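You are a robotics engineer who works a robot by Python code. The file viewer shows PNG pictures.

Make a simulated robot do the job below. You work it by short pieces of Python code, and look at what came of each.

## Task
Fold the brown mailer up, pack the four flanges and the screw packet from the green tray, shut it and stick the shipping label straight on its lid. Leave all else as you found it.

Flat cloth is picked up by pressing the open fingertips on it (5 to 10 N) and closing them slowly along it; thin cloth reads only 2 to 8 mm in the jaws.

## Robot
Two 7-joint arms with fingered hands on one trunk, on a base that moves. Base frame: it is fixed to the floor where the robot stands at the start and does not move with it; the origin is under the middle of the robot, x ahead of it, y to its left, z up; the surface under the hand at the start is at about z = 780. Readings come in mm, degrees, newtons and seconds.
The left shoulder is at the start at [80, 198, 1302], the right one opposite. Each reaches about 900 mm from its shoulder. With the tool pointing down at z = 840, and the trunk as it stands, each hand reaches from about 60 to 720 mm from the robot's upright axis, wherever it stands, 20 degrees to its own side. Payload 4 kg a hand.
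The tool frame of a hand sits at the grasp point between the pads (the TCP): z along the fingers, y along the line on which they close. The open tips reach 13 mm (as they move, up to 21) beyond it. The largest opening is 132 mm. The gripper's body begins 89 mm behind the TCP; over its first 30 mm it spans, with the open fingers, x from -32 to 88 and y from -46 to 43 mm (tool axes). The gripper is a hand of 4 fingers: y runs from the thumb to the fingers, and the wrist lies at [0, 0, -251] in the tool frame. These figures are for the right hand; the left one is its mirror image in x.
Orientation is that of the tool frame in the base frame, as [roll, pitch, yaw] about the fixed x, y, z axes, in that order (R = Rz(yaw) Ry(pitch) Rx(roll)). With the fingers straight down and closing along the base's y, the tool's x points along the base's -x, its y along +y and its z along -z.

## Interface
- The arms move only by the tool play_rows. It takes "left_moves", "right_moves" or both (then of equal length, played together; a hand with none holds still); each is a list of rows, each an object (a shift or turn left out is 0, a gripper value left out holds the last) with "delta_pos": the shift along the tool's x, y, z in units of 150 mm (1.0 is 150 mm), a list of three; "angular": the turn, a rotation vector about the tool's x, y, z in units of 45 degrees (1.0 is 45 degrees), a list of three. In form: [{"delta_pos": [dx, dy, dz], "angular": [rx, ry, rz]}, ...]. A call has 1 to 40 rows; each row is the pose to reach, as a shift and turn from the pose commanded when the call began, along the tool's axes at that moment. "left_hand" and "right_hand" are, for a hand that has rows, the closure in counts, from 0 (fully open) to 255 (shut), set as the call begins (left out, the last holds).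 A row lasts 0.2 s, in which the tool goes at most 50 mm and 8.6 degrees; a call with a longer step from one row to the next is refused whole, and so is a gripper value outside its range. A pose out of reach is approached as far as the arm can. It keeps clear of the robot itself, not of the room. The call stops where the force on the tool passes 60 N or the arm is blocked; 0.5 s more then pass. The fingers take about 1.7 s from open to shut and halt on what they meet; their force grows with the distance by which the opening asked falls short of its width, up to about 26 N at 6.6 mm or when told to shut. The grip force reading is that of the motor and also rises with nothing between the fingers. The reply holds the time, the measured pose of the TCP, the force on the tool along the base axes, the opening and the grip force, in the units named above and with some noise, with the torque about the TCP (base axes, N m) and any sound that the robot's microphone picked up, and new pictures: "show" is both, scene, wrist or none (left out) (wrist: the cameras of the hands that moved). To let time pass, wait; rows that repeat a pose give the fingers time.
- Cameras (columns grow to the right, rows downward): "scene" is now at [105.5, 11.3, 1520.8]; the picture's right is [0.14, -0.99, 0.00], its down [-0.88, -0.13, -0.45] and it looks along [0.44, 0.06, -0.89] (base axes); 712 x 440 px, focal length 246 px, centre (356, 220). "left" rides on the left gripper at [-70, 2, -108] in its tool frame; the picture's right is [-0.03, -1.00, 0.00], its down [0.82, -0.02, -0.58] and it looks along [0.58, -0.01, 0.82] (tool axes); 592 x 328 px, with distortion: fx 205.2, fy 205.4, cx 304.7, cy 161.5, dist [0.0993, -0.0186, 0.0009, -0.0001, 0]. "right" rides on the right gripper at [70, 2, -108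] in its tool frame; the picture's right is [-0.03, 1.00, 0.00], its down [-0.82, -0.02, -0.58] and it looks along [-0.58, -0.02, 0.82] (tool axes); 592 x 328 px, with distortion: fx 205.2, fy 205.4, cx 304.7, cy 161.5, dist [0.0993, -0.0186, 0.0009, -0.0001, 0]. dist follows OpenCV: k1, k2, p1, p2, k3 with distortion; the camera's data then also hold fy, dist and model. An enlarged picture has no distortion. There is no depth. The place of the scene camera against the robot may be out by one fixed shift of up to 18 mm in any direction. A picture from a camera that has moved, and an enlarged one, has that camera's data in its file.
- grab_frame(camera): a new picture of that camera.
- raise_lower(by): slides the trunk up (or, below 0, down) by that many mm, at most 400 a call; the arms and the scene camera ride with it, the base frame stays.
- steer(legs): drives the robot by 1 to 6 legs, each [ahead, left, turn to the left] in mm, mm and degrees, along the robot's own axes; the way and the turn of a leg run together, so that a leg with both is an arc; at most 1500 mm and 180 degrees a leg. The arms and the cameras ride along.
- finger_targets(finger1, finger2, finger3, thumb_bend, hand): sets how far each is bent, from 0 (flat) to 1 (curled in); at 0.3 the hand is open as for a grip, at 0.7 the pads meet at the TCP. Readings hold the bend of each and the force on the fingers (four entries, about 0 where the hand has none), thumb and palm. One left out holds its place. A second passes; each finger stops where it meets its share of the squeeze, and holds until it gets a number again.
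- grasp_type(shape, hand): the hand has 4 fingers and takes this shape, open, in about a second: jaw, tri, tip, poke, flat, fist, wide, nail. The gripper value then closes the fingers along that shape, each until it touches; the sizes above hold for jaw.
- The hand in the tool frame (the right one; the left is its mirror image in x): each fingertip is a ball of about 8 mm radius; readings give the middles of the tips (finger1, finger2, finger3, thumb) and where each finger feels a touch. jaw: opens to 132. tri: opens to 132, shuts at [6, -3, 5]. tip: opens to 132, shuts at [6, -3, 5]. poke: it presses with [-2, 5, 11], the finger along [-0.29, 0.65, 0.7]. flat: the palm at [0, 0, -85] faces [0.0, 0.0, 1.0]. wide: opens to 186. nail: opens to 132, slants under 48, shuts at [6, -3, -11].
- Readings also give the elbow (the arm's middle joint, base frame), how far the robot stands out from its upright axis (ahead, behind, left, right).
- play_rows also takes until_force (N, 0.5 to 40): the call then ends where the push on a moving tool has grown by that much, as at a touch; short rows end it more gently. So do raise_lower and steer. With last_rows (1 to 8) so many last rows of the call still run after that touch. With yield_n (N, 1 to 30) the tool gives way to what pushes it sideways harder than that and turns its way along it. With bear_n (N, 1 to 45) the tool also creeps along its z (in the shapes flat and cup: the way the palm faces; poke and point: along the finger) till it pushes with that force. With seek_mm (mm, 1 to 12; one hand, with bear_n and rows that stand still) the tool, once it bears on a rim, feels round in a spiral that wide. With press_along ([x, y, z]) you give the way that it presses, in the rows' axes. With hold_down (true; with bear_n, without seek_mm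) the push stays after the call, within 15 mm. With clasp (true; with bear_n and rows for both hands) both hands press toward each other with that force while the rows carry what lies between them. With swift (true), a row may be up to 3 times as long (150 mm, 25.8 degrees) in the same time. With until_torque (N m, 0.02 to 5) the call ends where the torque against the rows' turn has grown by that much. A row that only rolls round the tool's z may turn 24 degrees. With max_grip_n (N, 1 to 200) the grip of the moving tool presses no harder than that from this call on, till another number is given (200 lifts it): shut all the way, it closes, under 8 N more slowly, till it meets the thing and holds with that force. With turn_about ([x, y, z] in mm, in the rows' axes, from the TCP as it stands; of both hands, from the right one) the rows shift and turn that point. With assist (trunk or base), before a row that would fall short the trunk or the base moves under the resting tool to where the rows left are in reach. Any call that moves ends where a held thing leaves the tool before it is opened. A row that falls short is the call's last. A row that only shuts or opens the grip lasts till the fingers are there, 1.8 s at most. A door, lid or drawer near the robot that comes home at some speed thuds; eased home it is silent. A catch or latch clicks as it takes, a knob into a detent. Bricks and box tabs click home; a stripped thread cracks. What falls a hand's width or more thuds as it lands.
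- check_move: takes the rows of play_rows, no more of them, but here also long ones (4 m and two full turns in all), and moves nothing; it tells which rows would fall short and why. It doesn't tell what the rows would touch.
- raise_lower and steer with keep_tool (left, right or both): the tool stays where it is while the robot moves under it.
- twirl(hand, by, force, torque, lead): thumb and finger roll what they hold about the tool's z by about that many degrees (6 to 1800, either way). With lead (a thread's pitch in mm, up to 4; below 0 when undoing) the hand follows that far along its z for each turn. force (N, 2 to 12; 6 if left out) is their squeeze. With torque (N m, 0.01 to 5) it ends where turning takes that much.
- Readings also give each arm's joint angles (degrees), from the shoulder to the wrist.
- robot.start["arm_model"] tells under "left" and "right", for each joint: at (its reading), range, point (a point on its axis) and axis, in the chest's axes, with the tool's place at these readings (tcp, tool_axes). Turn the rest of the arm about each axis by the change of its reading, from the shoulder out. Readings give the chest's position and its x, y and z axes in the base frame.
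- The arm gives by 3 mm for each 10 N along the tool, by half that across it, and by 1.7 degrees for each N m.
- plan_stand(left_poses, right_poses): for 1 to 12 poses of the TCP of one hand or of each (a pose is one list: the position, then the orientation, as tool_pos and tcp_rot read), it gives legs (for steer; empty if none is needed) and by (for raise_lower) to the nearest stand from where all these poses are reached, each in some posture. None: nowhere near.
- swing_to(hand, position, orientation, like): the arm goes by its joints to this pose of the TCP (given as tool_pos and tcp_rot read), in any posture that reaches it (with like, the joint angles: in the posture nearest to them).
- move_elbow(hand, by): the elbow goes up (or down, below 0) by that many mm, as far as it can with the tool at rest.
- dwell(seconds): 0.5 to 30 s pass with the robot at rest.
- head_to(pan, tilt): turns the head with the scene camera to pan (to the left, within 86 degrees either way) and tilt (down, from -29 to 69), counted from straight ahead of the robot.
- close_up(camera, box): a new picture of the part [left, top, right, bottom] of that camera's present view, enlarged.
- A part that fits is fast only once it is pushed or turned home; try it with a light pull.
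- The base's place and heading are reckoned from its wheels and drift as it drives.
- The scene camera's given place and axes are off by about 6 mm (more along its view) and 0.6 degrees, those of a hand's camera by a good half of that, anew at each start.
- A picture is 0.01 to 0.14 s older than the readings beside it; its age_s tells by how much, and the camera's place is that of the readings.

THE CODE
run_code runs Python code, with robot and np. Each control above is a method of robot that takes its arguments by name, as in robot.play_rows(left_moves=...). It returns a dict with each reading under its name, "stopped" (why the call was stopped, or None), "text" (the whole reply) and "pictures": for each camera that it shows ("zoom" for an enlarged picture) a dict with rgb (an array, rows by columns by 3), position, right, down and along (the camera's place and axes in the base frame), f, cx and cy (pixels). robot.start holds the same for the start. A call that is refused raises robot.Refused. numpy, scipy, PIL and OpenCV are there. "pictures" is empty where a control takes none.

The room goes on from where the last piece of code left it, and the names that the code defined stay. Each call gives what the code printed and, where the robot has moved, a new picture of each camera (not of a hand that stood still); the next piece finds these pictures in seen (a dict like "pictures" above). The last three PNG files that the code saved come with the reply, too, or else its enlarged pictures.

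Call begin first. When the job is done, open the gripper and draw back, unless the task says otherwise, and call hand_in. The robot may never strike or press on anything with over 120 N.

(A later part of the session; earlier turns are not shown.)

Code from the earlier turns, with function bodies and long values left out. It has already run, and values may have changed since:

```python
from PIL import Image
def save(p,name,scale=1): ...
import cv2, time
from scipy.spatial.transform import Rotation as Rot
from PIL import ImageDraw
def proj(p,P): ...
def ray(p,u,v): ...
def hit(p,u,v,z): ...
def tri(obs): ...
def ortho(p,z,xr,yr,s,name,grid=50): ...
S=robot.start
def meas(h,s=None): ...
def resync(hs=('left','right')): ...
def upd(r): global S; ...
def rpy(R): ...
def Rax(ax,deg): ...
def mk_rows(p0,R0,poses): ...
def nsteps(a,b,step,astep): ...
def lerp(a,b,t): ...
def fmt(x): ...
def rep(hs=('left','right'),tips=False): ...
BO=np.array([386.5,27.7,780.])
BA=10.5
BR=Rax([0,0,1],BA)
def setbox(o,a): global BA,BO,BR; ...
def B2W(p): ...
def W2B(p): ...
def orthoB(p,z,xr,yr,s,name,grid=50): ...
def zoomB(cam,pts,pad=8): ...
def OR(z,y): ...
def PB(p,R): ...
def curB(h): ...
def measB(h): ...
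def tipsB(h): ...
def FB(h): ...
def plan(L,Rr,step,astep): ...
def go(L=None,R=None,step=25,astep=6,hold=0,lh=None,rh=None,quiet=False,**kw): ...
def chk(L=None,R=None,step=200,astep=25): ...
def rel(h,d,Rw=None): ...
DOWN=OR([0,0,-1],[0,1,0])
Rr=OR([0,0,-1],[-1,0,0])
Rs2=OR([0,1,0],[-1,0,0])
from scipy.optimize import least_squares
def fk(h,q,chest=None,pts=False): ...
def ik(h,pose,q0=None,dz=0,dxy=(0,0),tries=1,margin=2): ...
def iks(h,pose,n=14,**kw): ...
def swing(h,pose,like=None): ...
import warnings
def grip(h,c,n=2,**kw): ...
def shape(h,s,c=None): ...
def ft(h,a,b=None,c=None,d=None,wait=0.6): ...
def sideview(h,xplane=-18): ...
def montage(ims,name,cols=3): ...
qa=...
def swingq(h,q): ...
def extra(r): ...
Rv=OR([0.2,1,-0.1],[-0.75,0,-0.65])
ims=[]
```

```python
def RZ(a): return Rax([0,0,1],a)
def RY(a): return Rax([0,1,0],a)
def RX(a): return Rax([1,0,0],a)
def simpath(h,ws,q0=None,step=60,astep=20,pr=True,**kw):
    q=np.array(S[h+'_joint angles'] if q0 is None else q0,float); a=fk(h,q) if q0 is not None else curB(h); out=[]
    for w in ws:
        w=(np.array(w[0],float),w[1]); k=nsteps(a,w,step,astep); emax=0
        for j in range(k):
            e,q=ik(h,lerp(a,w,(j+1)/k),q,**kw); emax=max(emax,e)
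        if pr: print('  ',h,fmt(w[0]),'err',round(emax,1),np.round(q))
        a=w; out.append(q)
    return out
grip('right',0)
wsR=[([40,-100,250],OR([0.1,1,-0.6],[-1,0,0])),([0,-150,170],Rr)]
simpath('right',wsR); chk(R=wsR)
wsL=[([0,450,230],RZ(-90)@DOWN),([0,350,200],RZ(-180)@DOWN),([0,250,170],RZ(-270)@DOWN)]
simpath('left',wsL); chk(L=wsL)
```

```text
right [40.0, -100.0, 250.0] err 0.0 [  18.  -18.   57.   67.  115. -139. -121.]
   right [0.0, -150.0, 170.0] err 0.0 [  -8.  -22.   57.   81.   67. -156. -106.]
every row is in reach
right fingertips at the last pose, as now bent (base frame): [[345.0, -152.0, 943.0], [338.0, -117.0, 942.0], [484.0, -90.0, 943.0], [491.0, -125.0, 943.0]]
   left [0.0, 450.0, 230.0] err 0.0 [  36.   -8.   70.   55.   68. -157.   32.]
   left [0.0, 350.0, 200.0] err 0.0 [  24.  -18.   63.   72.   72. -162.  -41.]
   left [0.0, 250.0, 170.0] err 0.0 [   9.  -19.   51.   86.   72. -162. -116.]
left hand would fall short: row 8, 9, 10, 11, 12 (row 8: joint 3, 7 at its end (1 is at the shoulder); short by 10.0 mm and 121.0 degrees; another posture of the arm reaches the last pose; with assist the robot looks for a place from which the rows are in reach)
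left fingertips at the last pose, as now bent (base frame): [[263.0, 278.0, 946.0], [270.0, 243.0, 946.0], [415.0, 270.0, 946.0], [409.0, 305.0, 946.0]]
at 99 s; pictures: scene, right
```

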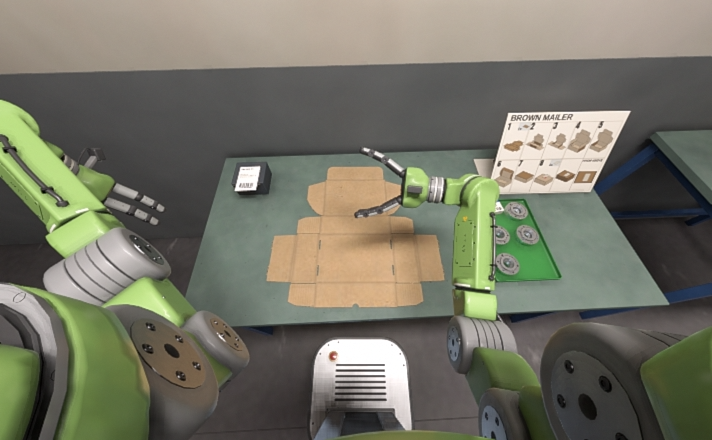

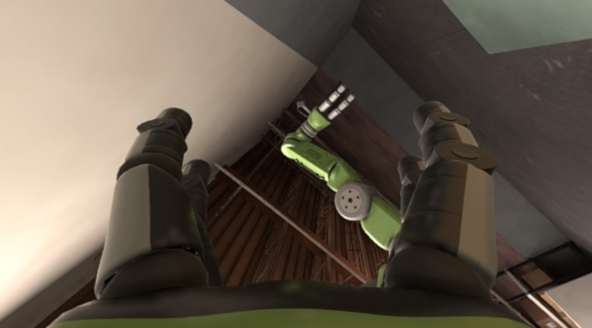

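```python
VW=[]
def view(h):
    upd(robot.dwell(seconds=0.5))
    p=robot.grab_frame(camera=h)['pictures'][h]; VW.append((h,meas(h),p)); return p
go(R=wsR,step=35,astep=8); 
go(R=([0,-170,130],Rr)); view('right')
go(R=([-130,-60,120],DOWN),step=35,astep=8); view('right')
go(R=([-20,-60,150],RZ(30)@DOWN),step=35,astep=8); view('right')
go(R=([0,-60,100],RX(-20)@Rr),step=35,astep=8); view('right')
go(R=([0,-300,130],Rr),step=35,astep=8)
for w in wsL: go(L=w,step=35,astep=8)
go(L=([0,170,130],Rr)); view('left')
go(L=([-130,60,120],RZ(180)@DOWN),step=35,astep=8); view('left')
go(L=([-20,60,150],RZ(150)@DOWN),step=35,astep=8); view('left')
go(L=([0,60,100],RX(20)@Rr),step=35,astep=8); view('left')
go(L=([0,300,130],Rr),step=35,astep=8)
montage([orthoB(v[2],3,(-180,180),(-230,230),1.0,None) for v in VW],'a.png',4)
```

```text
right: box [-0.2, -150.7, 168.5] F [-0.4, 0.8, 0.7] z [0.0, -0.01, -1.0] y [-1.0, -0.01, -0.0] w 132.1 ff [0.0, 0.0, 0.1, 0.0, 0.0, 0.0]
right: box [0.5, -171.2, 128.0] F [-0.0, 0.5, 0.3] z [0.0, 0.0, -1.0] y [-1.0, -0.01, -0.0] w 132.1 ff [0.0, 0.1, 0.1, 0.0, 0.0, 0.0]
right: box [-129.6, -61.3, 118.5] F [0.1, 0.5, 0.5] z [0.01, -0.0, -1.0] y [0.0, 1.0, -0.0] w 132.1 ff [0.0, 0.0, 0.1, 0.0, 0.0, 0.0]
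right: box [-18.9, -60.3, 147.4] F [-1.3, 0.7, 0.2] z [0.0, 0.0, -1.0] y [-0.51, 0.86, 0.0] w 132.1 ff [0.0, 0.1, 0.1, 0.0, 0.1, 0.0]
right: box [1.4, -60.3, 98.7] F [0.1, 0.1, -0.3] z [0.0, -0.34, -0.94] y [-1.0, -0.0, -0.0] w 132.1 ff [0.0, 0.0, 0.1, 0.0, 0.0, 0.1]
right: box [1.3, -302.3, 128.7] F [-0.2, -0.1, -0.6] z [0.0, 0.0, -1.0] y [-1.0, -0.01, -0.0] w 132.1 ff [0.0, 0.0, 0.0, 0.0, 0.0, 0.0]
left: box [-0.3, 451.5, 232.7] F [-0.3, -0.4, -0.1] z [0.01, 0.01, -1.0] y [1.0, -0.0, 0.01] w 132.0 ff [0.0, 0.1, 0.0, 0.0, 0.0, 0.0]
left: box [-1.7, 350.1, 202.2] F [-0.3, 0.3, 0.0] z [0.0, 0.0, -1.0] y [-0.0, -1.0, -0.0] w 132.0 ff [0.1, 0.1, 0.1, 0.1, 0.0, 0.0]
left: box [-2.1, 250.6, 170.9] F [0.3, 0.1, 0.9] z [-0.01, 0.0, -1.0] y [-1.0, -0.0, 0.01] w 132.0 ff [0.0, 0.1, 0.0, 0.0, 0.1, 0.1]
left: box [-1.7, 170.5, 130.4] F [-0.5, 0.1, 0.5] z [-0.01, 0.01, -1.0] y [-1.0, -0.0, 0.01] w 132.0 ff [0.0, 0.0, 0.0, 0.0, 0.1, 0.0]
left: box [-132.3, 61.1, 120.3] F [-0.8, 0.6, -0.3] z [0.0, 0.01, -1.0] y [-0.0, -1.0, -0.01] w 132.0 ff [0.0, 0.0, 0.1, 0.0, 0.0, 0.0]
left: box [-20.0, 60.7, 151.0] F [0.9, -0.2, 0.9] z [-0.0, 0.0, -1.0] y [-0.5, -0.87, -0.0] w 132.0 ff [0.0, 0.0, 0.0, 0.1, 0.0, 0.0]
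left: box [-1.8, 59.7, 99.5] F [0.4, -0.1, -0.2] z [0.0, 0.35, -0.94] y [-1.0, 0.0, -0.0] w 132.0 ff [0.1, 0.1, 0.0, 0.1, 0.0, 0.1]
left: box [-1.6, 303.5, 131.4] F [0.3, 0.2, 0.1] z [-0.0, 0.0, -1.0] y [-1.0, 0.0, 0.0] w 132.0 ff [0.0, 0.0, 0.1, 0.0, 0.0, 0.1]
at 135 s; pictures: scene, right, left, a.png
```

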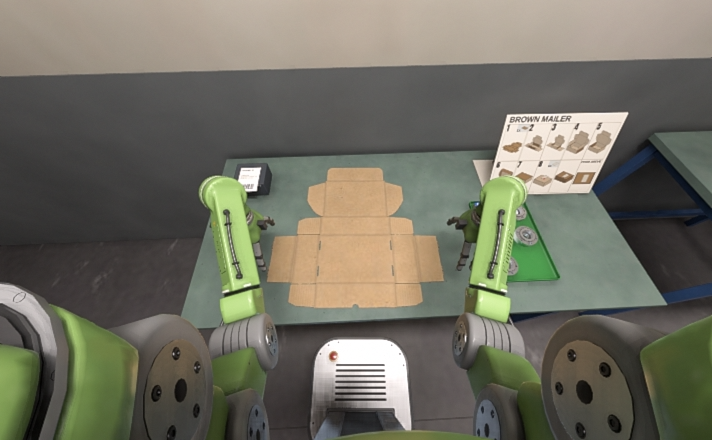

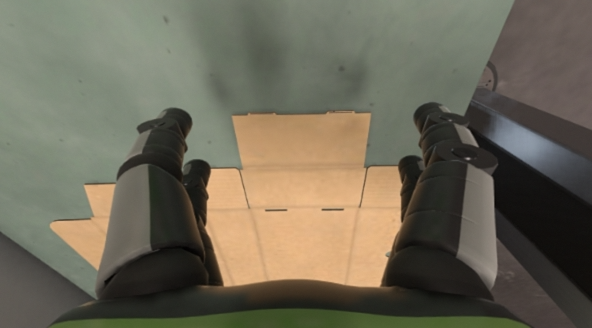

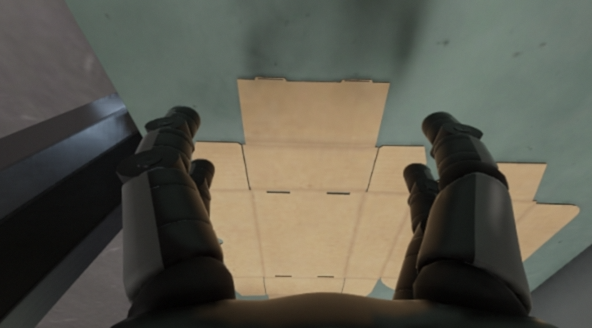

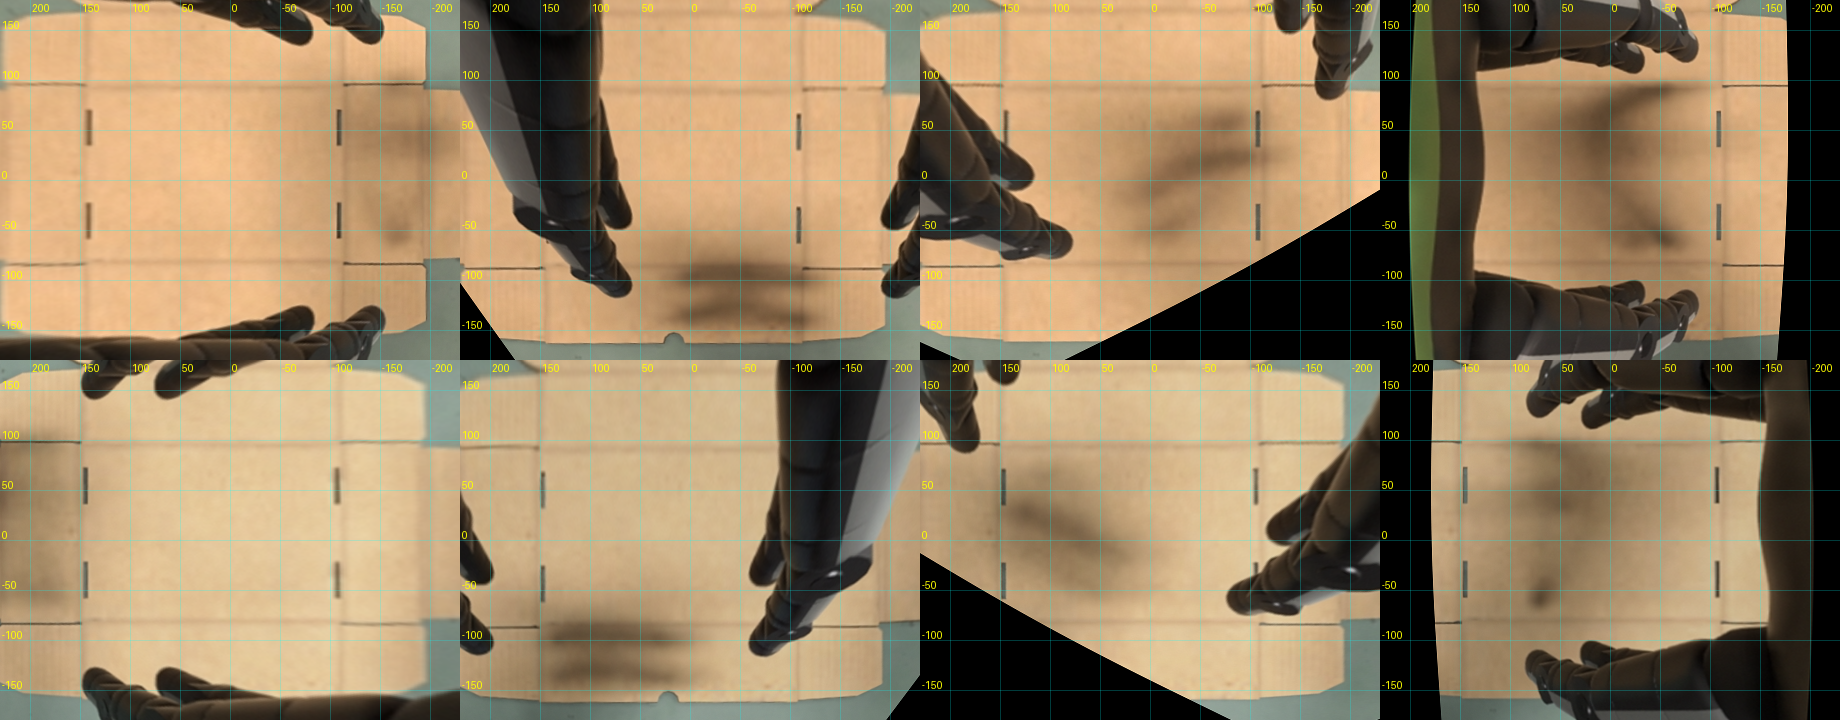

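```python
def slotfind(p,c,win=(28,9),z=3):
    s=4; xr=(c[0]-win[0],c[0]+win[0]); yr=(c[1]-win[1],c[1]+win[1])
    im=np.array(orthoB(p,z,xr,yr,s,None,0)).astype(float)[...,0]
    bg=np.percentile(im,70); d=np.clip(bg-im-0.12*bg,0,None)
    if im.min()<5 or (d>0).mean()>0.3 or (d>0).mean()<0.04: return None
    prof=d.sum(1); on=prof>0.45*np.median(prof[prof>0.3*prof.max()]); idx=np.where(on)[0]
    L=(idx[-1]-idx[0]+1)/s
    if not 30<L<42: return None
    i=(idx[0]+idx[-1])/2; j=(d.sum(0)*np.arange(d.shape[1])).sum()/d.sum()
    return np.array([xr[1]-i/s,yr[1]-j/s,z]),L
OBS=[]
sg=[(1,1),(-1,1),(1,-1),(-1,-1)]
for k,(h,m,p) in enumerate(VW):
    for sx,sy in sg:
        f=slotfind(p,(4+47*sx,19+125.5*sy))
        if f is not None:
            print(k,h,(sx,sy),fmt(f[0]),f[1]); OBS.append((h,p,m,(sx,sy),proj(p,B2W(f[0]))[0]))
SV=[]
for pan,tilt in [(0,60),(15,65),(-15,50)]:
    upd(robot.head_to(pan=pan,tilt=tilt)); upd(robot.dwell(seconds=0.5))
    z=zoomB('scene',[[-120,-200,0],[-120,200,0],[120,200,0],[120,-200,0]]); SV.append(z)
    print(z['position'],[ (fmt(f[0]),f[1]) if f else None for f in [slotfind(z,(48*sx,128.5*sy)) for sx,sy in sg]])
upd(robot.head_to(pan=0,tilt=60))
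```

```text
0 right (1, 1) [52.8, 141.7, 3.0] 34.75
0 right (-1, 1) [-40.2, 142.1, 3.0] 34.75
0 right (-1, -1) [-40.0, -108.6, 3.0] 35.75
1 right (1, -1) [48.6, -108.4, 3.0] 36.0
1 right (-1, -1) [-45.0, -108.4, 3.0] 36.25
2 right (-1, -1) [-41.8, -107.6, 3.0] 36.25
3 right (1, -1) [51.4, -108.3, 3.0] 36.0
3 right (-1, -1) [-41.6, -108.4, 3.0] 36.0
4 left (1, -1) [54.4, -106.8, 3.0] 35.0
4 left (-1, -1) [-39.8, -107.1, 3.0] 34.75
5 left (1, 1) [50.5, 147.8, 3.0] 35.25
6 left (1, -1) [54.1, -105.5, 3.0] 35.5
7 left (1, 1) [55.1, 145.4, 3.0] 36.0
7 left (-1, 1) [-38.9, 145.4, 3.0] 36.5
7 left (1, -1) [55.2, -106.6, 3.0] 35.75
7 left (-1, -1) [-38.8, -107.0, 3.0] 36.25
[  73.7  -32.3 1604.5] [([46.9, 128.1, 3.0], np.float64(37.0)), ([-48.6, 128.1, 3.0], np.float64(37.0)), ([47.0, -128.4, 3.0], np.float64(36.75)), ([-48.2, -128.5, 3.0], np.float64(37.25))]
[  60.5  -16.1 1598. ] [([49.5, 127.9, 3.0], np.float64(36.75)), ([-45.9, 127.8, 3.0], np.float64(37.0)), ([50.1, -128.6, 3.0], np.float64(37.0)), ([-45.4, -128.8, 3.0], np.float64(37.0))]
[  88.6  -53.6 1619.5] [([43.9, 129.8, 3.0], np.float64(37.0)), ([-51.5, 129.8, 3.0], np.float64(37.25)), ([44.0, -126.7, 3.0], np.float64(36.75)), ([-51.4, -126.9, 3.0], np.float64(37.0))]
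at 141 s; pictures: scene, 158_zoom.png, 162_zoom.png, 166_zoom.png
```

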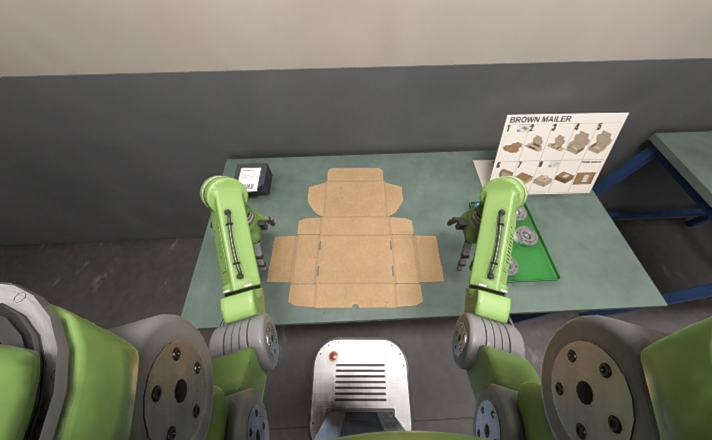

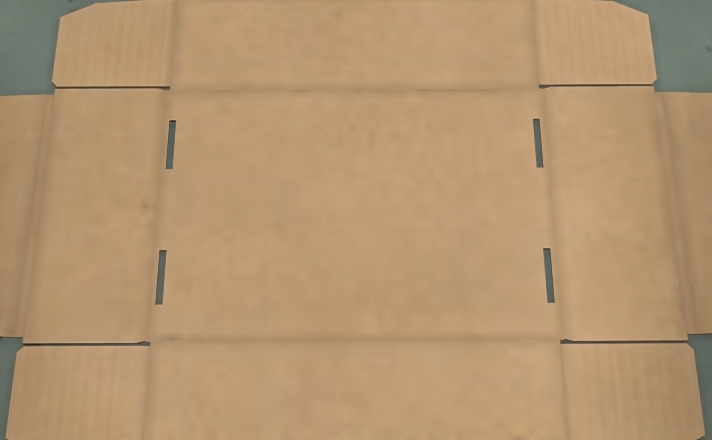

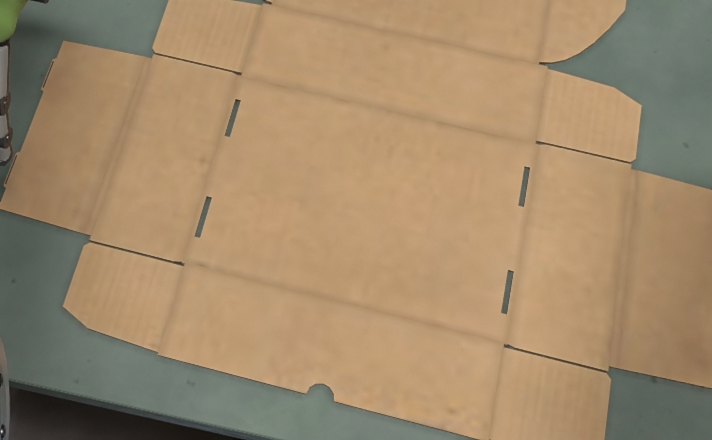

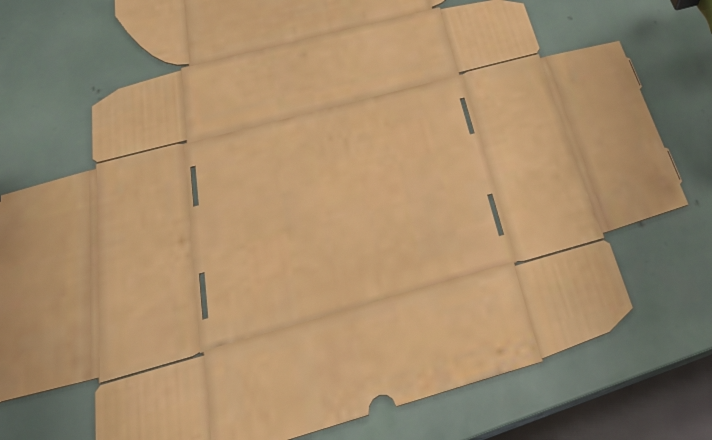

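```python
def slotfind(p,c,win=(26,7),z=3):
    s=4; xr=(c[0]-win[0],c[0]+win[0]); yr=(c[1]-win[1],c[1]+win[1])
    im=np.array(orthoB(p,z,xr,yr,s,None,0)).astype(float)[...,0]
    bg=np.percentile(im,70); d=np.clip(bg-im-0.17*bg,0,None)
    if im.min()<5 or (d>0).mean()>0.4 or (d>0).mean()<0.03: return None
    prof=d.sum(1); on=prof>0.4*np.median(prof[prof>0.3*prof.max()]); idx=np.where(on)[0]
    L=(idx[-1]-idx[0]+1)/s
    if not 32<L<40: return None
    i=(idx[0]+idx[-1])/2; j=(d.sum(0)*np.arange(d.shape[1])).sum()/d.sum()
    return np.array([xr[1]-i/s,yr[1]-j/s,z]),L
OBS=[]
for k,(h,m,p) in enumerate(VW):
    for sx,sy in sg:
        f=slotfind(p,(5+47*sx,19+126*sy))
        if f is not None: OBS.append((h,p,(sx,sy),proj(p,B2W(f[0]))[0]))
for z in SV:
    for sx,sy in sg:
        f=slotfind(z,(48*sx,128.5*sy))
        if f is not None: OBS.append(('scene',z,(sx,sy),proj(z,B2W(f[0]))[0]))
print(len(OBS))
CAL={'left':np.zeros(6),'right':np.zeros(6),'scene':np.zeros(9)}
def corr(p,cam,c=None):
    if p.get('done'): return p
    c=CAL[cam] if c is None else c
    C=np.stack([p['right'],p['down'],p['along']],1); q=dict(p)
    q['position']=p['position']+C@c[:3]
    if cam=='scene': q['position']=q['position']+BR0@c[6:9]
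    C2=C@Rot.from_rotvec(np.radians(c[3:6])).as_matrix()
    q['right'],q['down'],q['along']=C2.T; q['done']=True
    return q
BR0=BR.copy()
def res(v,pr=False):
    cal={'left':v[5:11],'right':v[11:17],'scene':v[17:26]}; out=[]
    for cam,p,(sx,sy),uv in OBS:
        P=np.array([v[0],v[1],3])+RZ(v[2])@np.array([v[3]*sx,v[4]*sy,0])
        e=W2B(hit(corr(p,cam,cal[cam]),*uv,783))[:2]-P[:2]
        if pr: print(cam,sx,sy,e)
        out+=list(e/0.7)
    out+=list(v[5:8]/3)+list(v[8:11]/.35)+list(v[11:14]/3)+list(v[14:17]/.35)+list(v[17:20]/np.array([4,4,6]))+list(v[20:23]/.6)+list(v[23:26]/10)
    return np.array(out)
s=least_squares(res,np.r_[4,19,0,47,126,np.zeros(21)]); v=s.x
print(np.round(v,2).tolist()); res(v,True)
```

```text
35
[4.42, 17.93, 0.15, 47.45, 126.52, -4.47, 1.84, -0.05, 0.13, 0.22, -0.26, 0.65, 2.61, -4.58, 0.34, 0.07, -0.32, -3.21, 2.87, 2.78, 0.22, -0.4, 0.01, 7.16, 8.7, -7.78]
right 1 1 [-0.3  0.4]
right -1 1 [0.6 0.3]
right 1 -1 [1.  0.7]
right -1 -1 [1.1 0.4]
right 1 -1 [-0.9  0.7]
right -1 -1 [-0.8  0.4]
right 1 -1 [-0.1  0.6]
right -1 -1 [-0.   0.1]
right 1 -1 [-0.1  0. ]
right -1 -1 [-0.5 -0.3]
left 1 1 [-0.4 -0.6]
left -1 1 [ 0.1 -1. ]
left 1 -1 [0.  0.4]
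left -1 -1 [ 0.7 -0.1]
left 1 1 [0.2 0.7]
left -1 1 [0.5 0.5]
left -1 -1 [-4.5 -2.1]
left 1 1 [ 0.2 -0.8]
left 1 -1 [ 2.1 -0.9]
left 1 1 [-0.4  0.1]
left -1 1 [ 0.1 -0.2]
left 1 -1 [0.3 0.6]
left -1 -1 [1.2 0.2]
scene 1 1 [-0.1  0.1]
scene -1 1 [ 0.3 -0. ]
scene 1 -1 [-0.5 -0.2]
scene -1 -1 [ 0.3 -0.4]
scene 1 1 [-0.2  0.2]
scene -1 1 [0.4 0.1]
scene 1 -1 [-0.4  0.1]
scene -1 -1 [ 0.3 -0. ]
scene 1 1 [-0.4  0.4]
scene -1 1 [0.2 0.2]
scene 1 -1 [-0.3 -0.1]
scene -1 -1 [ 0.3 -0.4]
at 141 s; pictures: none, as the robot has not moved
```

```python
s=least_squares(res,v,loss='soft_l1'); v=s.x; print(np.round(v,2).tolist())
CAL={'left':v[5:11].copy(),'right':v[11:17].copy(),'scene':v[17:26].copy()}
setbox(B2W([v[0],v[1],0]),BA+v[2]); BO0,BA0=BO.copy(),BA; print(BO,BA)
def grab(cam): return corr(robot.grab_frame(camera=cam)['pictures'][cam],cam)
def zoom(cam,box): return corr(robot.close_up(camera=cam,box=[int(round(b)) for b in box])['pictures']['zoom'],cam)
def zoomB(cam,pts,pad=8):
    p=grab(cam)
    uv=proj(p,B2W(pts)); H,W=p['rgb'].shape[:2]
    return zoom(cam,[max(0,np.nanmin(uv[:,0])-pad),max(0,np.nanmin(uv[:,1])-pad),min(W,np.nanmax(uv[:,0])+pad),min(H,np.nanmax(uv[:,1])+pad)])
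def bx(x,y,z): return [[a,b,c] for a in x for b in y for c in z]
z=zoomB('scene',bx((-180,420),(-310,310),(0,)),2)
orthoB(z,3,(-200,430),(-320,320),2,'o1.png',grid=0)
go(R=([0,-220,130],Rr)); upd(robot.dwell(seconds=.5))
p=zoomB('right',bx((-100,100),(-310,-110),(0,)),2)
orthoB(p,3,(-120,120),(-310,-100),5,'o2.png',grid=10)
```

```text
[4.66, 18.56, 0.08, 47.24, 126.59, -4.78, 0.55, -0.59, 0.02, 0.34, 0.06, 0.54, 2.12, -3.54, 0.2, 0.08, -0.24, -3.41, 1.95, 3.37, 0.17, -0.34, 0.06, 7.02, 9.91, -7.54]
[387.7  46.8 780. ] 10.582843079122672
right: box [0.6, -220.6, 127.6] F [0.3, 0.2, 0.1] z [0.0, -0.0, -1.0] y [-1.0, -0.0, -0.0] w 132.1 ff [0.0, 0.0, 0.0, 0.1, 0.0, 0.1]
at 143 s; pictures: scene, right, o1.png, o2.png
```

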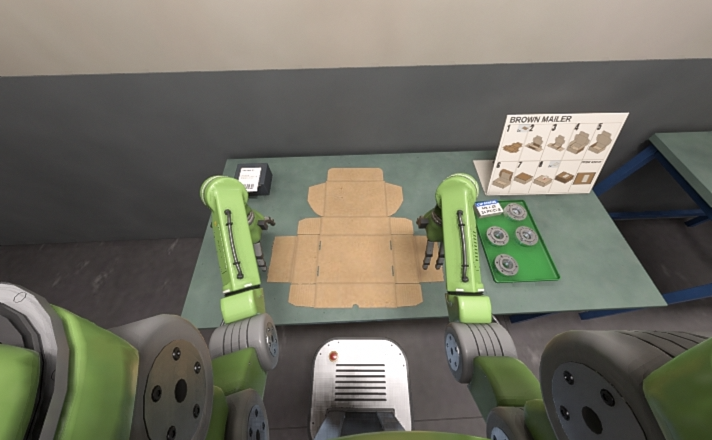

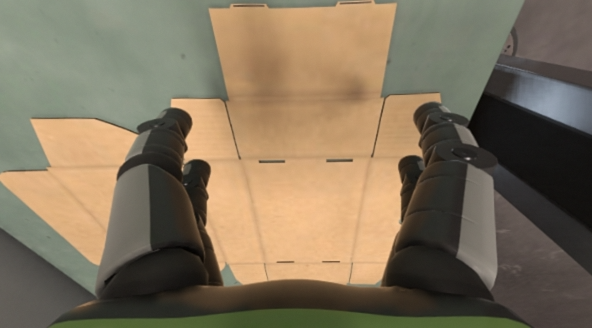

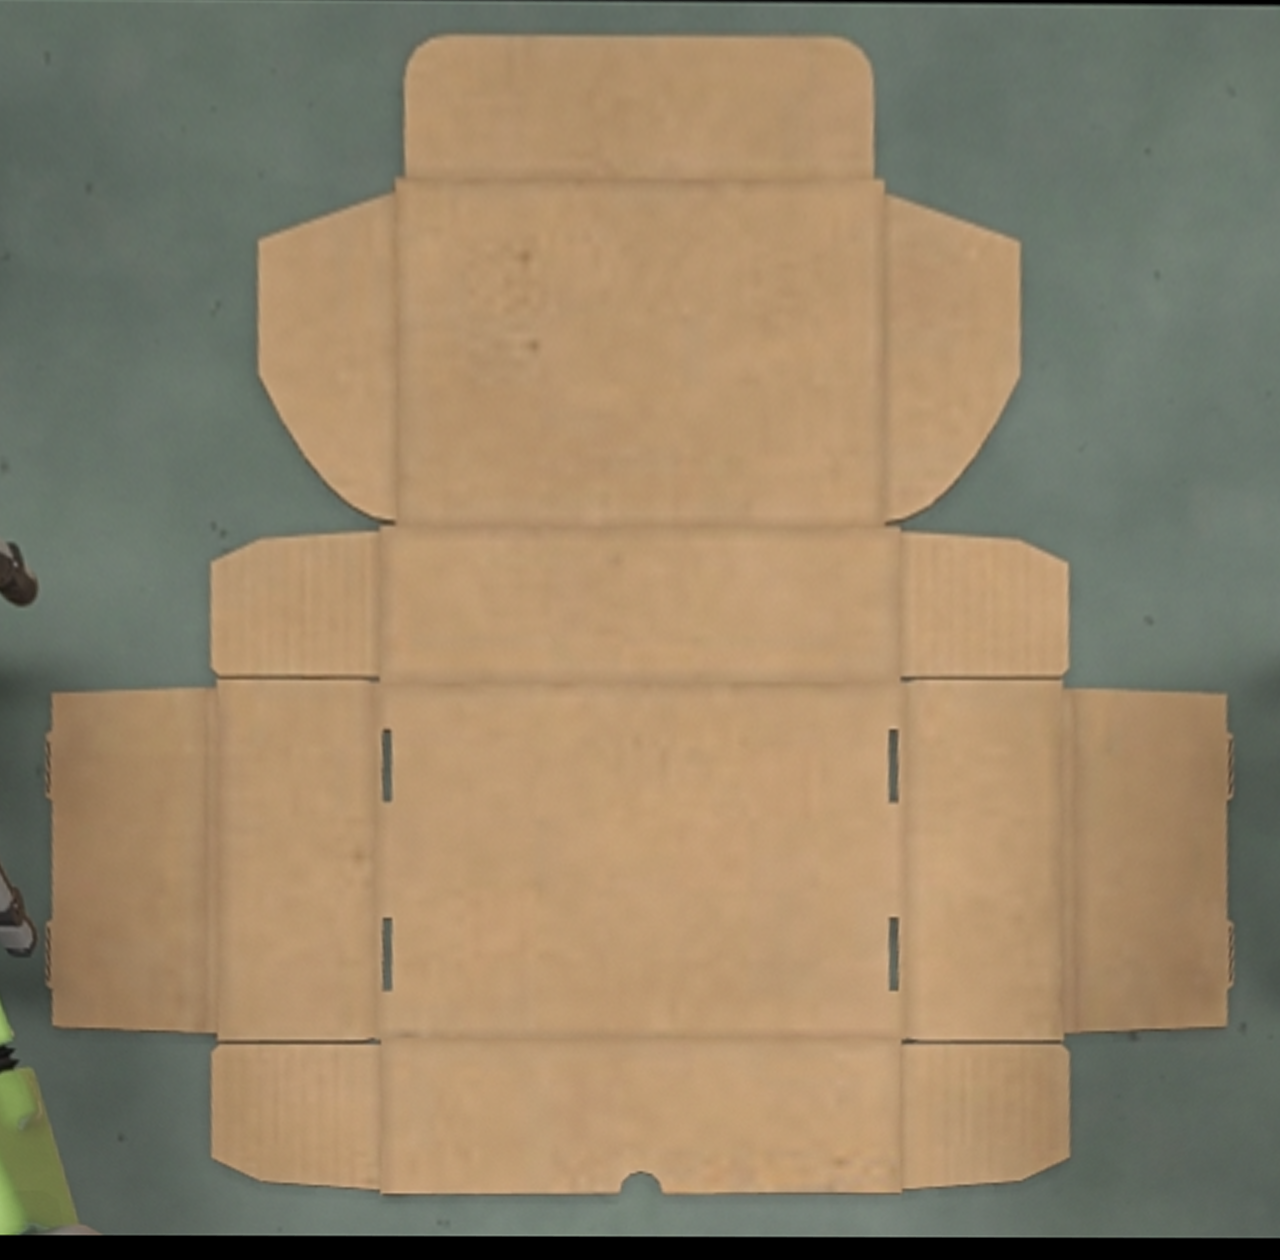

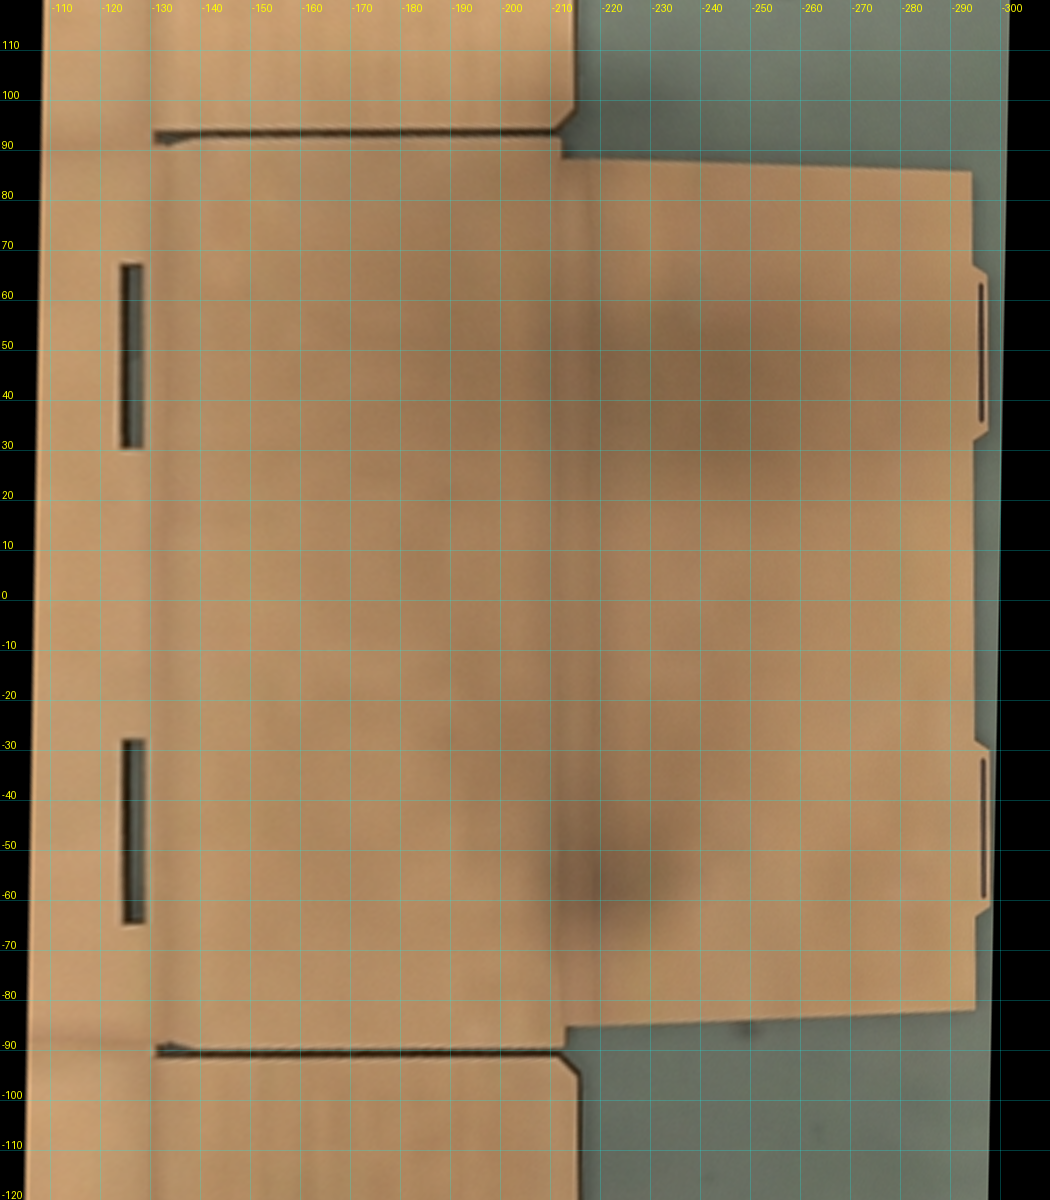

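```python
def AT(pt,R,tp): return (np.array(pt,float)-R@np.array(tp,float),R)
shape('right','nail',175); print(S['right_fingertips'])
go(L=([25,75,60],Rr),lh=200,step=35)
go(L=([25,75,22],Rr))
go(L=([25,75,10],Rr),step=2,until_force=3)
go(L=curB('left'),hold=6,bear_n=20,hold_down=True); rep(['left'],True)
Rn=RY(-5)@Rr; NT=np.array([0,29.,-11])
ws=[AT([-182,-130,90],Rn,NT),AT([-182,-50,20],Rn,NT)]
simpath('right',ws); 
go(R=ws); rep(['right'],True)
go(R=AT([-182,-50,0],Rn,NT),step=2,until_force=2.5); rep(tips=True)
```

```text
[[18.2, 28.1, -10.6], [-17.9, 27.9, -11.6], [-17.0, -28.5, -11.0], [18.3, -29.2, -10.7]]
left: box [23.5, 76.2, 59.9] F [-0.5, -0.1, 0.1] z [0.0, 0.01, -1.0] y [-1.0, 0.0, -0.0] w 31.2 ff [0.1, 0.0, 0.1, 0.1, 0.0, 0.0]
left: box [23.9, 76.2, 22.8] F [0.2, -1.3, -0.2] z [0.0, 0.0, -1.0] y [-1.0, 0.0, -0.0] w 27.7 ff [0.1, 0.0, 0.0, 0.1, 0.0, 0.1]
  >> stopped in row 5 (left hand): the force on the tool changed by as much as was asked; the commanded pose now lies on the row's line, as far along as the tool got | 
left: box [23.3, 75.9, 17.6] F [-0.2, -0.5, 0.1] z [0.0, 0.0, -1.0] y [-1.0, 0.0, -0.0] w 28.9 ff [0.1, 0.0, 0.0, 0.0, 0.1, 0.0]
left: box [24.4, 76.9, 15.2] F [-2.0, 0.3, 21.5] z [0.02, 0.01, -1.0] y [-1.0, 0.0, -0.02] w 26.4 ff [4.0, 4.0, 3.8, 0.1, 8.7, 0.1]
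left: box [24.4, 76.9, 15.2] F [-2.0, 0.3, 21.5] z [0.02, 0.01, -1.0] y [-1.0, 0.0, -0.02] w 26.4 ff [4.0, 4.0, 3.8, 0.1, 8.7, 0.1]
   tips [[7.4, 94.0, 12.3], [7.1, 59.1, 11.5], [43.3, 59.0, 11.7], [43.6, 95.2, 11.7]] J [-15.0, -8.0, 34.7, 63.6, 34.5, -108.9, -129.8] elb [-273.5, 156.4, 300.1]
   right [-152.2, -130.0, 81.6] err 0.0 [ -26.  -47.   42.  104.   37. -117. -115.]
   right [-152.2, -50.0, 11.6] err 0.0 [ -43.  -34.   35.   89.   30. -105. -104.]
right: box [-153.5, -51.3, 9.5] F [-0.4, 0.5, 0.2] z [0.09, 0.0, -1.0] y [-1.0, -0.0, -0.09] w 40.9 ff [0.0, 0.1, 0.0, 0.1, 0.0, 0.0]
right: box [-153.5, -51.3, 9.5] F [-0.4, 0.5, 0.2] z [0.09, 0.0, -1.0] y [-1.0, -0.0, -0.09] w 40.9 ff [0.0, 0.1, 0.0, 0.1, 0.0, 0.0]
   tips [[-182.5, -69.5, 17.5], [-182.4, -33.4, 18.5], [-126.2, -34.3, 23.0], [-125.4, -69.6, 22.8]] J [-43.0, -35.6, 36.4, 89.0, 29.1, -103.9, -104.5] elb [-400.5, -258.2, 297.8]
  >> stopped in row 7 (right hand): the force on the tool changed by as much as was asked; the commanded pose now lies on the row's line, as far along as the tool got | 
right: box [-152.7, -50.2, -0.4] F [-0.7, 0.1, 0.5] z [0.09, 0.0, -1.0] y [-1.0, -0.0, -0.09] w 40.9 ff [0.1, 0.7, 0.0, 0.0, 0.0, 0.0]
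left: box [27.1, 75.5, 17.3] F [1.9, 1.5, 19.9] z [0.0, 0.0, -1.0] y [-1.0, -0.0, -0.0] w 29.0 ff [8.7, 9.2, 0.4, 0.0, 0.9, 0.0]
   tips [[4.2, 93.2, 12.1], [5.2, 58.1, 12.4], [49.0, 57.8, 12.6], [49.0, 93.3, 12.3]] J [-14.9, -7.4, 34.9, 62.9, 35.3, -110.0, -129.3] elb [-268.8, 153.7, 303.5]
right: box [-152.7, -50.2, -0.4] F [-0.7, 0.1, 0.5] z [0.09, 0.0, -1.0] y [-1.0, -0.0, -0.09] w 40.9 ff [0.1, 0.7, 0.0, 0.0, 0.0, 0.0]
   tips [[-181.6, -68.5, 7.7], [-181.6, -32.4, 8.7], [-125.3, -33.1, 13.1], [-124.6, -68.4, 12.9]] J [-42.9, -34.9, 35.2, 87.9, 28.2, -101.9, -105.5] elb [-396.0, -256.9, 295.8]
at 158 s; pictures: scene, right, left
```

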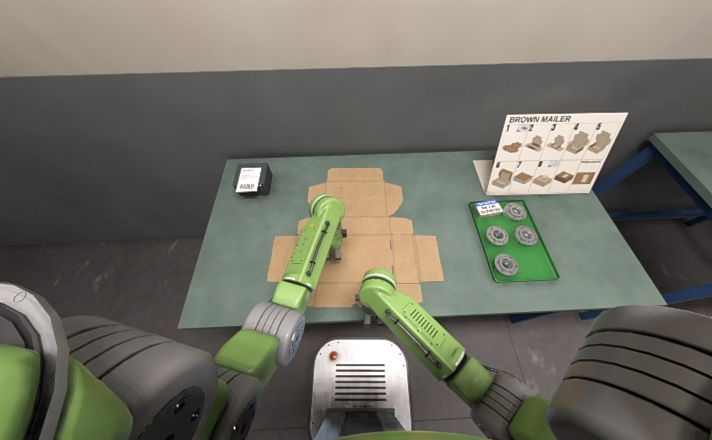

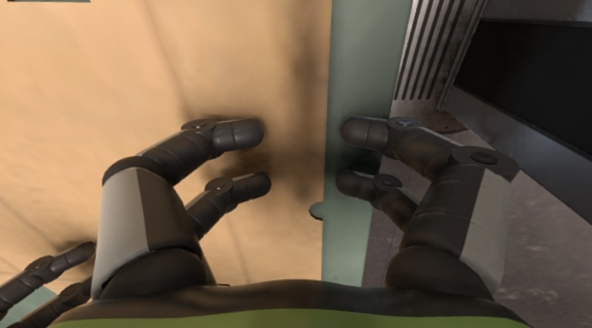

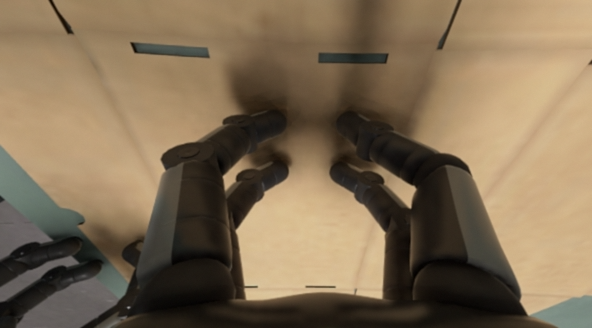

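```python
go(R=curB('right'),hold=3,bear_n=3)
for k in range(4):
    go(R=rel('right',[5,0,0]),step=2,bear_n=3,hold=1); print('    ',[fmt(t) for t in tipsB('right')[:2]], fmt(FB('left')))
save(zoom('right',[220,80,420,230]),'a.png',1.3)
```

```text
right: box [-152.8, -51.0, -0.7] F [-0.3, 0.5, 2.4] z [0.09, 0.0, -1.0] y [-1.0, -0.0, -0.09] w 41.3 ff [0.9, 1.7, 0.1, 0.1, 0.1, 0.1]
right: box [-147.9, -51.9, 0.5] F [-1.1, 0.7, 3.5] z [0.09, 0.0, -1.0] y [-1.0, -0.0, -0.09] w 41.5 ff [1.5, 2.1, 0.0, 0.1, 0.1, 0.0]
     [[-177.4, -69.8, 8.0], [-178.1, -34.2, 7.6]] [2.6, 0.4, 20.0]
right: box [-143.0, -51.7, 0.2] F [-1.8, 0.4, 3.2] z [0.09, 0.0, -1.0] y [-1.0, -0.0, -0.09] w 41.2 ff [1.7, 1.6, 0.0, 0.1, 0.1, 0.0]
     [[-173.1, -70.3, 8.8], [-172.5, -34.4, 9.0]] [1.2, -0.2, 19.1]
right: box [-141.0, -51.6, 1.0] F [-6.5, 0.8, 4.0] z [0.09, 0.0, -1.0] y [-1.0, -0.0, -0.09] w 43.3 ff [3.0, 4.1, 0.0, 0.1, 0.0, 0.0]
     [[-172.7, -69.9, 8.6], [-172.4, -33.3, 7.9]] [1.4, 0.0, 19.8]
right: box [-136.6, -52.6, 0.6] F [-9.9, -2.6, 3.0] z [0.09, -0.0, -1.0] y [-1.0, -0.01, -0.09] w 41.8 ff [4.7, 6.5, 0.0, 0.0, 0.0, 0.0]
     [[-166.2, -70.3, 9.3], [-167.3, -34.7, 8.8]] [2.2, 1.2, 19.9]
at 164 s; pictures: scene, right, a.png
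```

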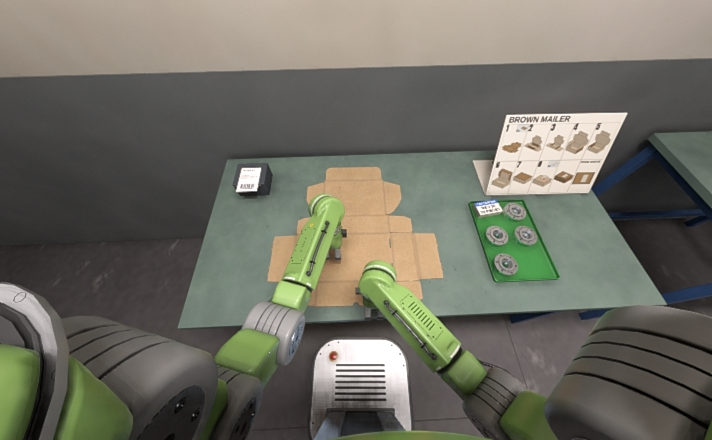

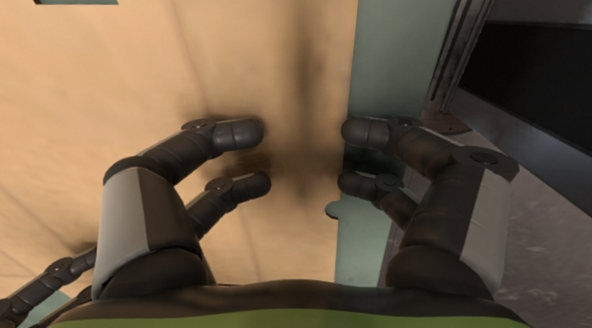

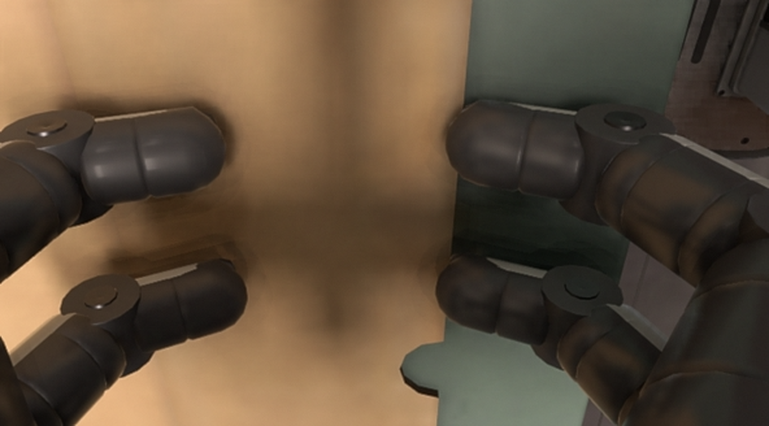

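```python
ims=[]
for k in range(3):
    go(R=rel('right',[1.0,0,3]),step=1.5,hold=2); print('    ',[fmt(t) for t in tipsB('right')[:2]], fmt(FB('left')))
    ims.append(zoom('right',[220,80,420,230]))
ims.append(zoom('left',[0,190,160,320]))
montage(ims,'a.png',2)
```

```text
right: box [-135.8, -54.1, 2.4] F [-7.6, -1.7, -0.5] z [0.09, -0.0, -1.0] y [-1.0, -0.01, -0.09] w 41.0 ff [2.6, 5.5, 0.1, 0.0, 0.0, 0.0]
     [[-164.6, -71.6, 10.4], [-166.3, -35.9, 11.5]] [2.8, 1.1, 19.1]
right: box [-135.2, -53.1, 6.0] F [-7.1, -2.4, -0.2] z [0.09, -0.0, -1.0] y [-1.0, -0.01, -0.09] w 41.4 ff [2.6, 5.0, 0.0, 0.0, 0.0, 0.0]
     [[-164.1, -70.6, 14.0], [-165.7, -34.9, 15.1]] [2.5, 0.8, 19.7]
right: box [-133.8, -52.7, 8.2] F [-6.7, -1.6, -0.6] z [0.09, -0.0, -1.0] y [-1.0, -0.01, -0.09] w 41.5 ff [2.0, 5.1, 0.0, 0.1, 0.0, 0.1]
     [[-163.7, -71.2, 17.6], [-163.7, -35.0, 16.1]] [2.3, 1.0, 20.1]
at 168 s; pictures: scene, right, a.png
```

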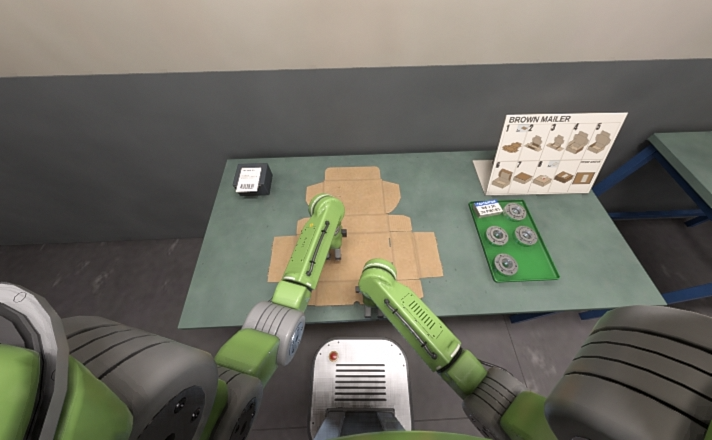

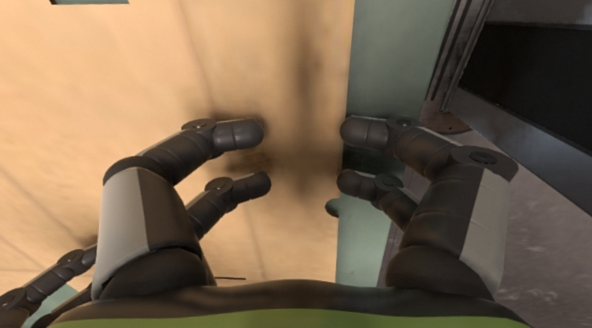

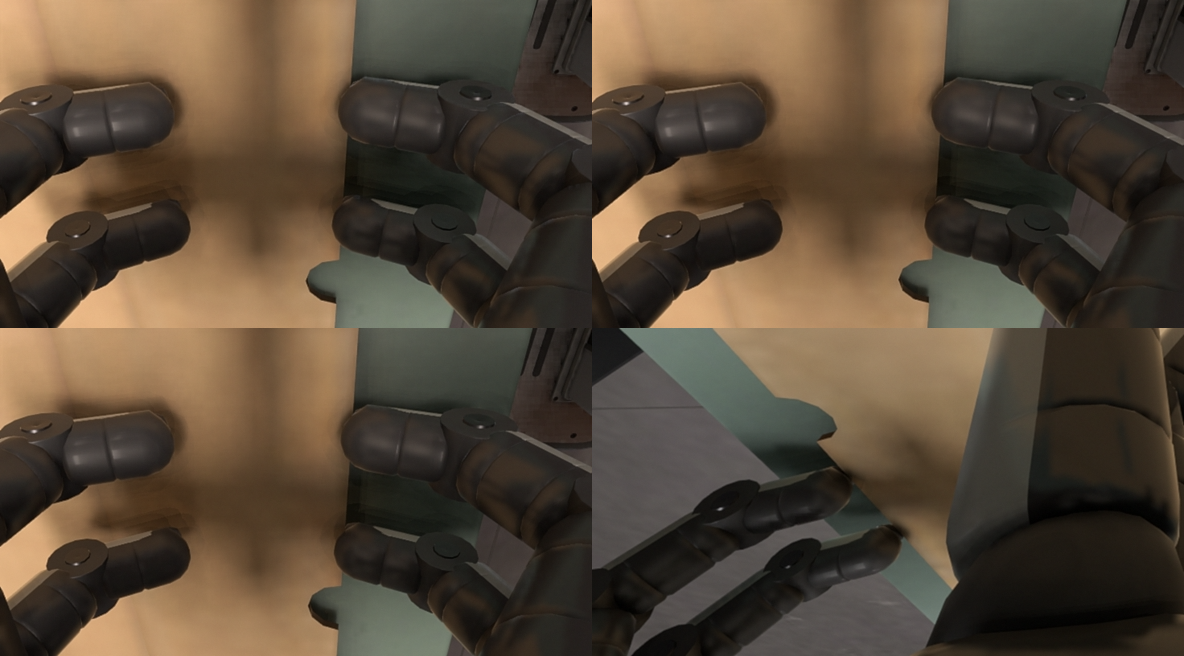

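```python
def sample(p,P):
    uv=proj(p,P); H,W=p['rgb'].shape[:2]
    ok=np.isfinite(uv).all(1)&(uv[:,0]>1)&(uv[:,0]<W-2)&(uv[:,1]>1)&(uv[:,1]<H-2)
    uv=np.nan_to_num(uv).astype(np.float32)
    c=cv2.remap(p['rgb'],uv[None,:,0],uv[None,:,1],cv2.INTER_LINEAR)[0].astype(float)
    return c,ok
def slot_pts():
    ins=[];outs=[]
    for sx,sy in sg:
        cx,cy=47.24*sx,126.6*sy
        for t in np.linspace(-16,16,9):
            for d in (-1,1): ins.append([cx+t,cy+d*1.4,3]); outs.append([cx+t,cy+d*3.4,3])
        for d in (-1,1):
            for e in (-1,0,1): ins.append([cx+d*17,cy+e,3]); outs.append([cx+d*19.5,cy+e,3])
    return np.array(ins),np.array(outs)
SI,SO=slot_pts()
from scipy.optimize import minimize
def locate(ps,rng=(12,12,5),apply=True,guess=(0,0,0)):
    def score(v):
        R=RZ(v[2]); t=np.array([v[0],v[1],0]); sc=0
        for p in ps:
            a,oa=sample(p,B2W(SI@R.T+t)); b,ob=sample(p,B2W(SO@R.T+t))
            br=(b[:,0]>b[:,2]*1.25)&(b[:,0]>70)
            sc+=np.sum(np.clip((b[:,0]-a[:,0])/(b[:,0]+1),-.5,.5)*(oa&ob&br))
        return -sc
    c=[(score(np.array(guess)+(x,y,a)),tuple(np.array(guess)+(x,y,a))) for x in np.arange(-rng[0],rng[0]+.1,4) for y in np.arange(-rng[1],rng[1]+.1,2) for a in np.arange(-rng[2],rng[2]+.1,1.5)]
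    c.sort(); rs=[minimize(score,np.array(v,float),method='Nelder-Mead',options=dict(initial_simplex=np.array(v)+np.array([[0,0,0],[3,0,0],[0,1.5,0],[0,0,1]]))) for _,v in c[:6]]
    s=min(rs,key=lambda s:s.fun); print('locate',np.round(s.x,2),'score',round(-s.fun,1))
    if apply: setbox(B2W([s.x[0],s.x[1],0]),BA+s.x[2])
    return s.x
z=zoomB('scene',bx((-100,100),(-150,150),(0,)))
locate([grab('left'),grab('right'),z]); rep(tips=True)
orthoB(z,3,(-110,110),(-160,160),3,'a.png')
```

```text
locate [6.9 0.2 1.8] score 59.8
left: box [23.2, 74.8, 17.2] F [2.4, 0.9, 20.1] z [0.0, -0.0, -1.0] y [-1.0, 0.03, -0.0] w 28.3 ff [9.8, 10.0, 0.0, 0.0, 0.0, 0.0]
   tips [[1.7, 92.7, 12.2], [0.8, 58.1, 12.3], [44.6, 56.5, 12.6], [45.7, 91.9, 12.2]] J [-14.8, -7.2, 34.8, 62.8, 35.4, -109.9, -129.5] elb [-267.4, 159.9, 303.4]
right: box [-142.2, -48.5, 8.2] F [-6.8, -1.4, -0.6] z [0.09, -0.01, -1.0] y [-1.0, 0.02, -0.09] w 41.5 ff [2.0, 5.1, 0.0, 0.1, 0.0, 0.1]
   tips [[-172.7, -66.1, 17.6], [-171.6, -29.9, 16.1], [-114.4, -32.2, 21.6], [-116.2, -67.5, 21.3]] J [-39.8, -32.8, 36.3, 86.5, 29.5, -104.5, -107.8] elb [-404.2, -231.0, 296.5]
at 168 s; pictures: a.png
```

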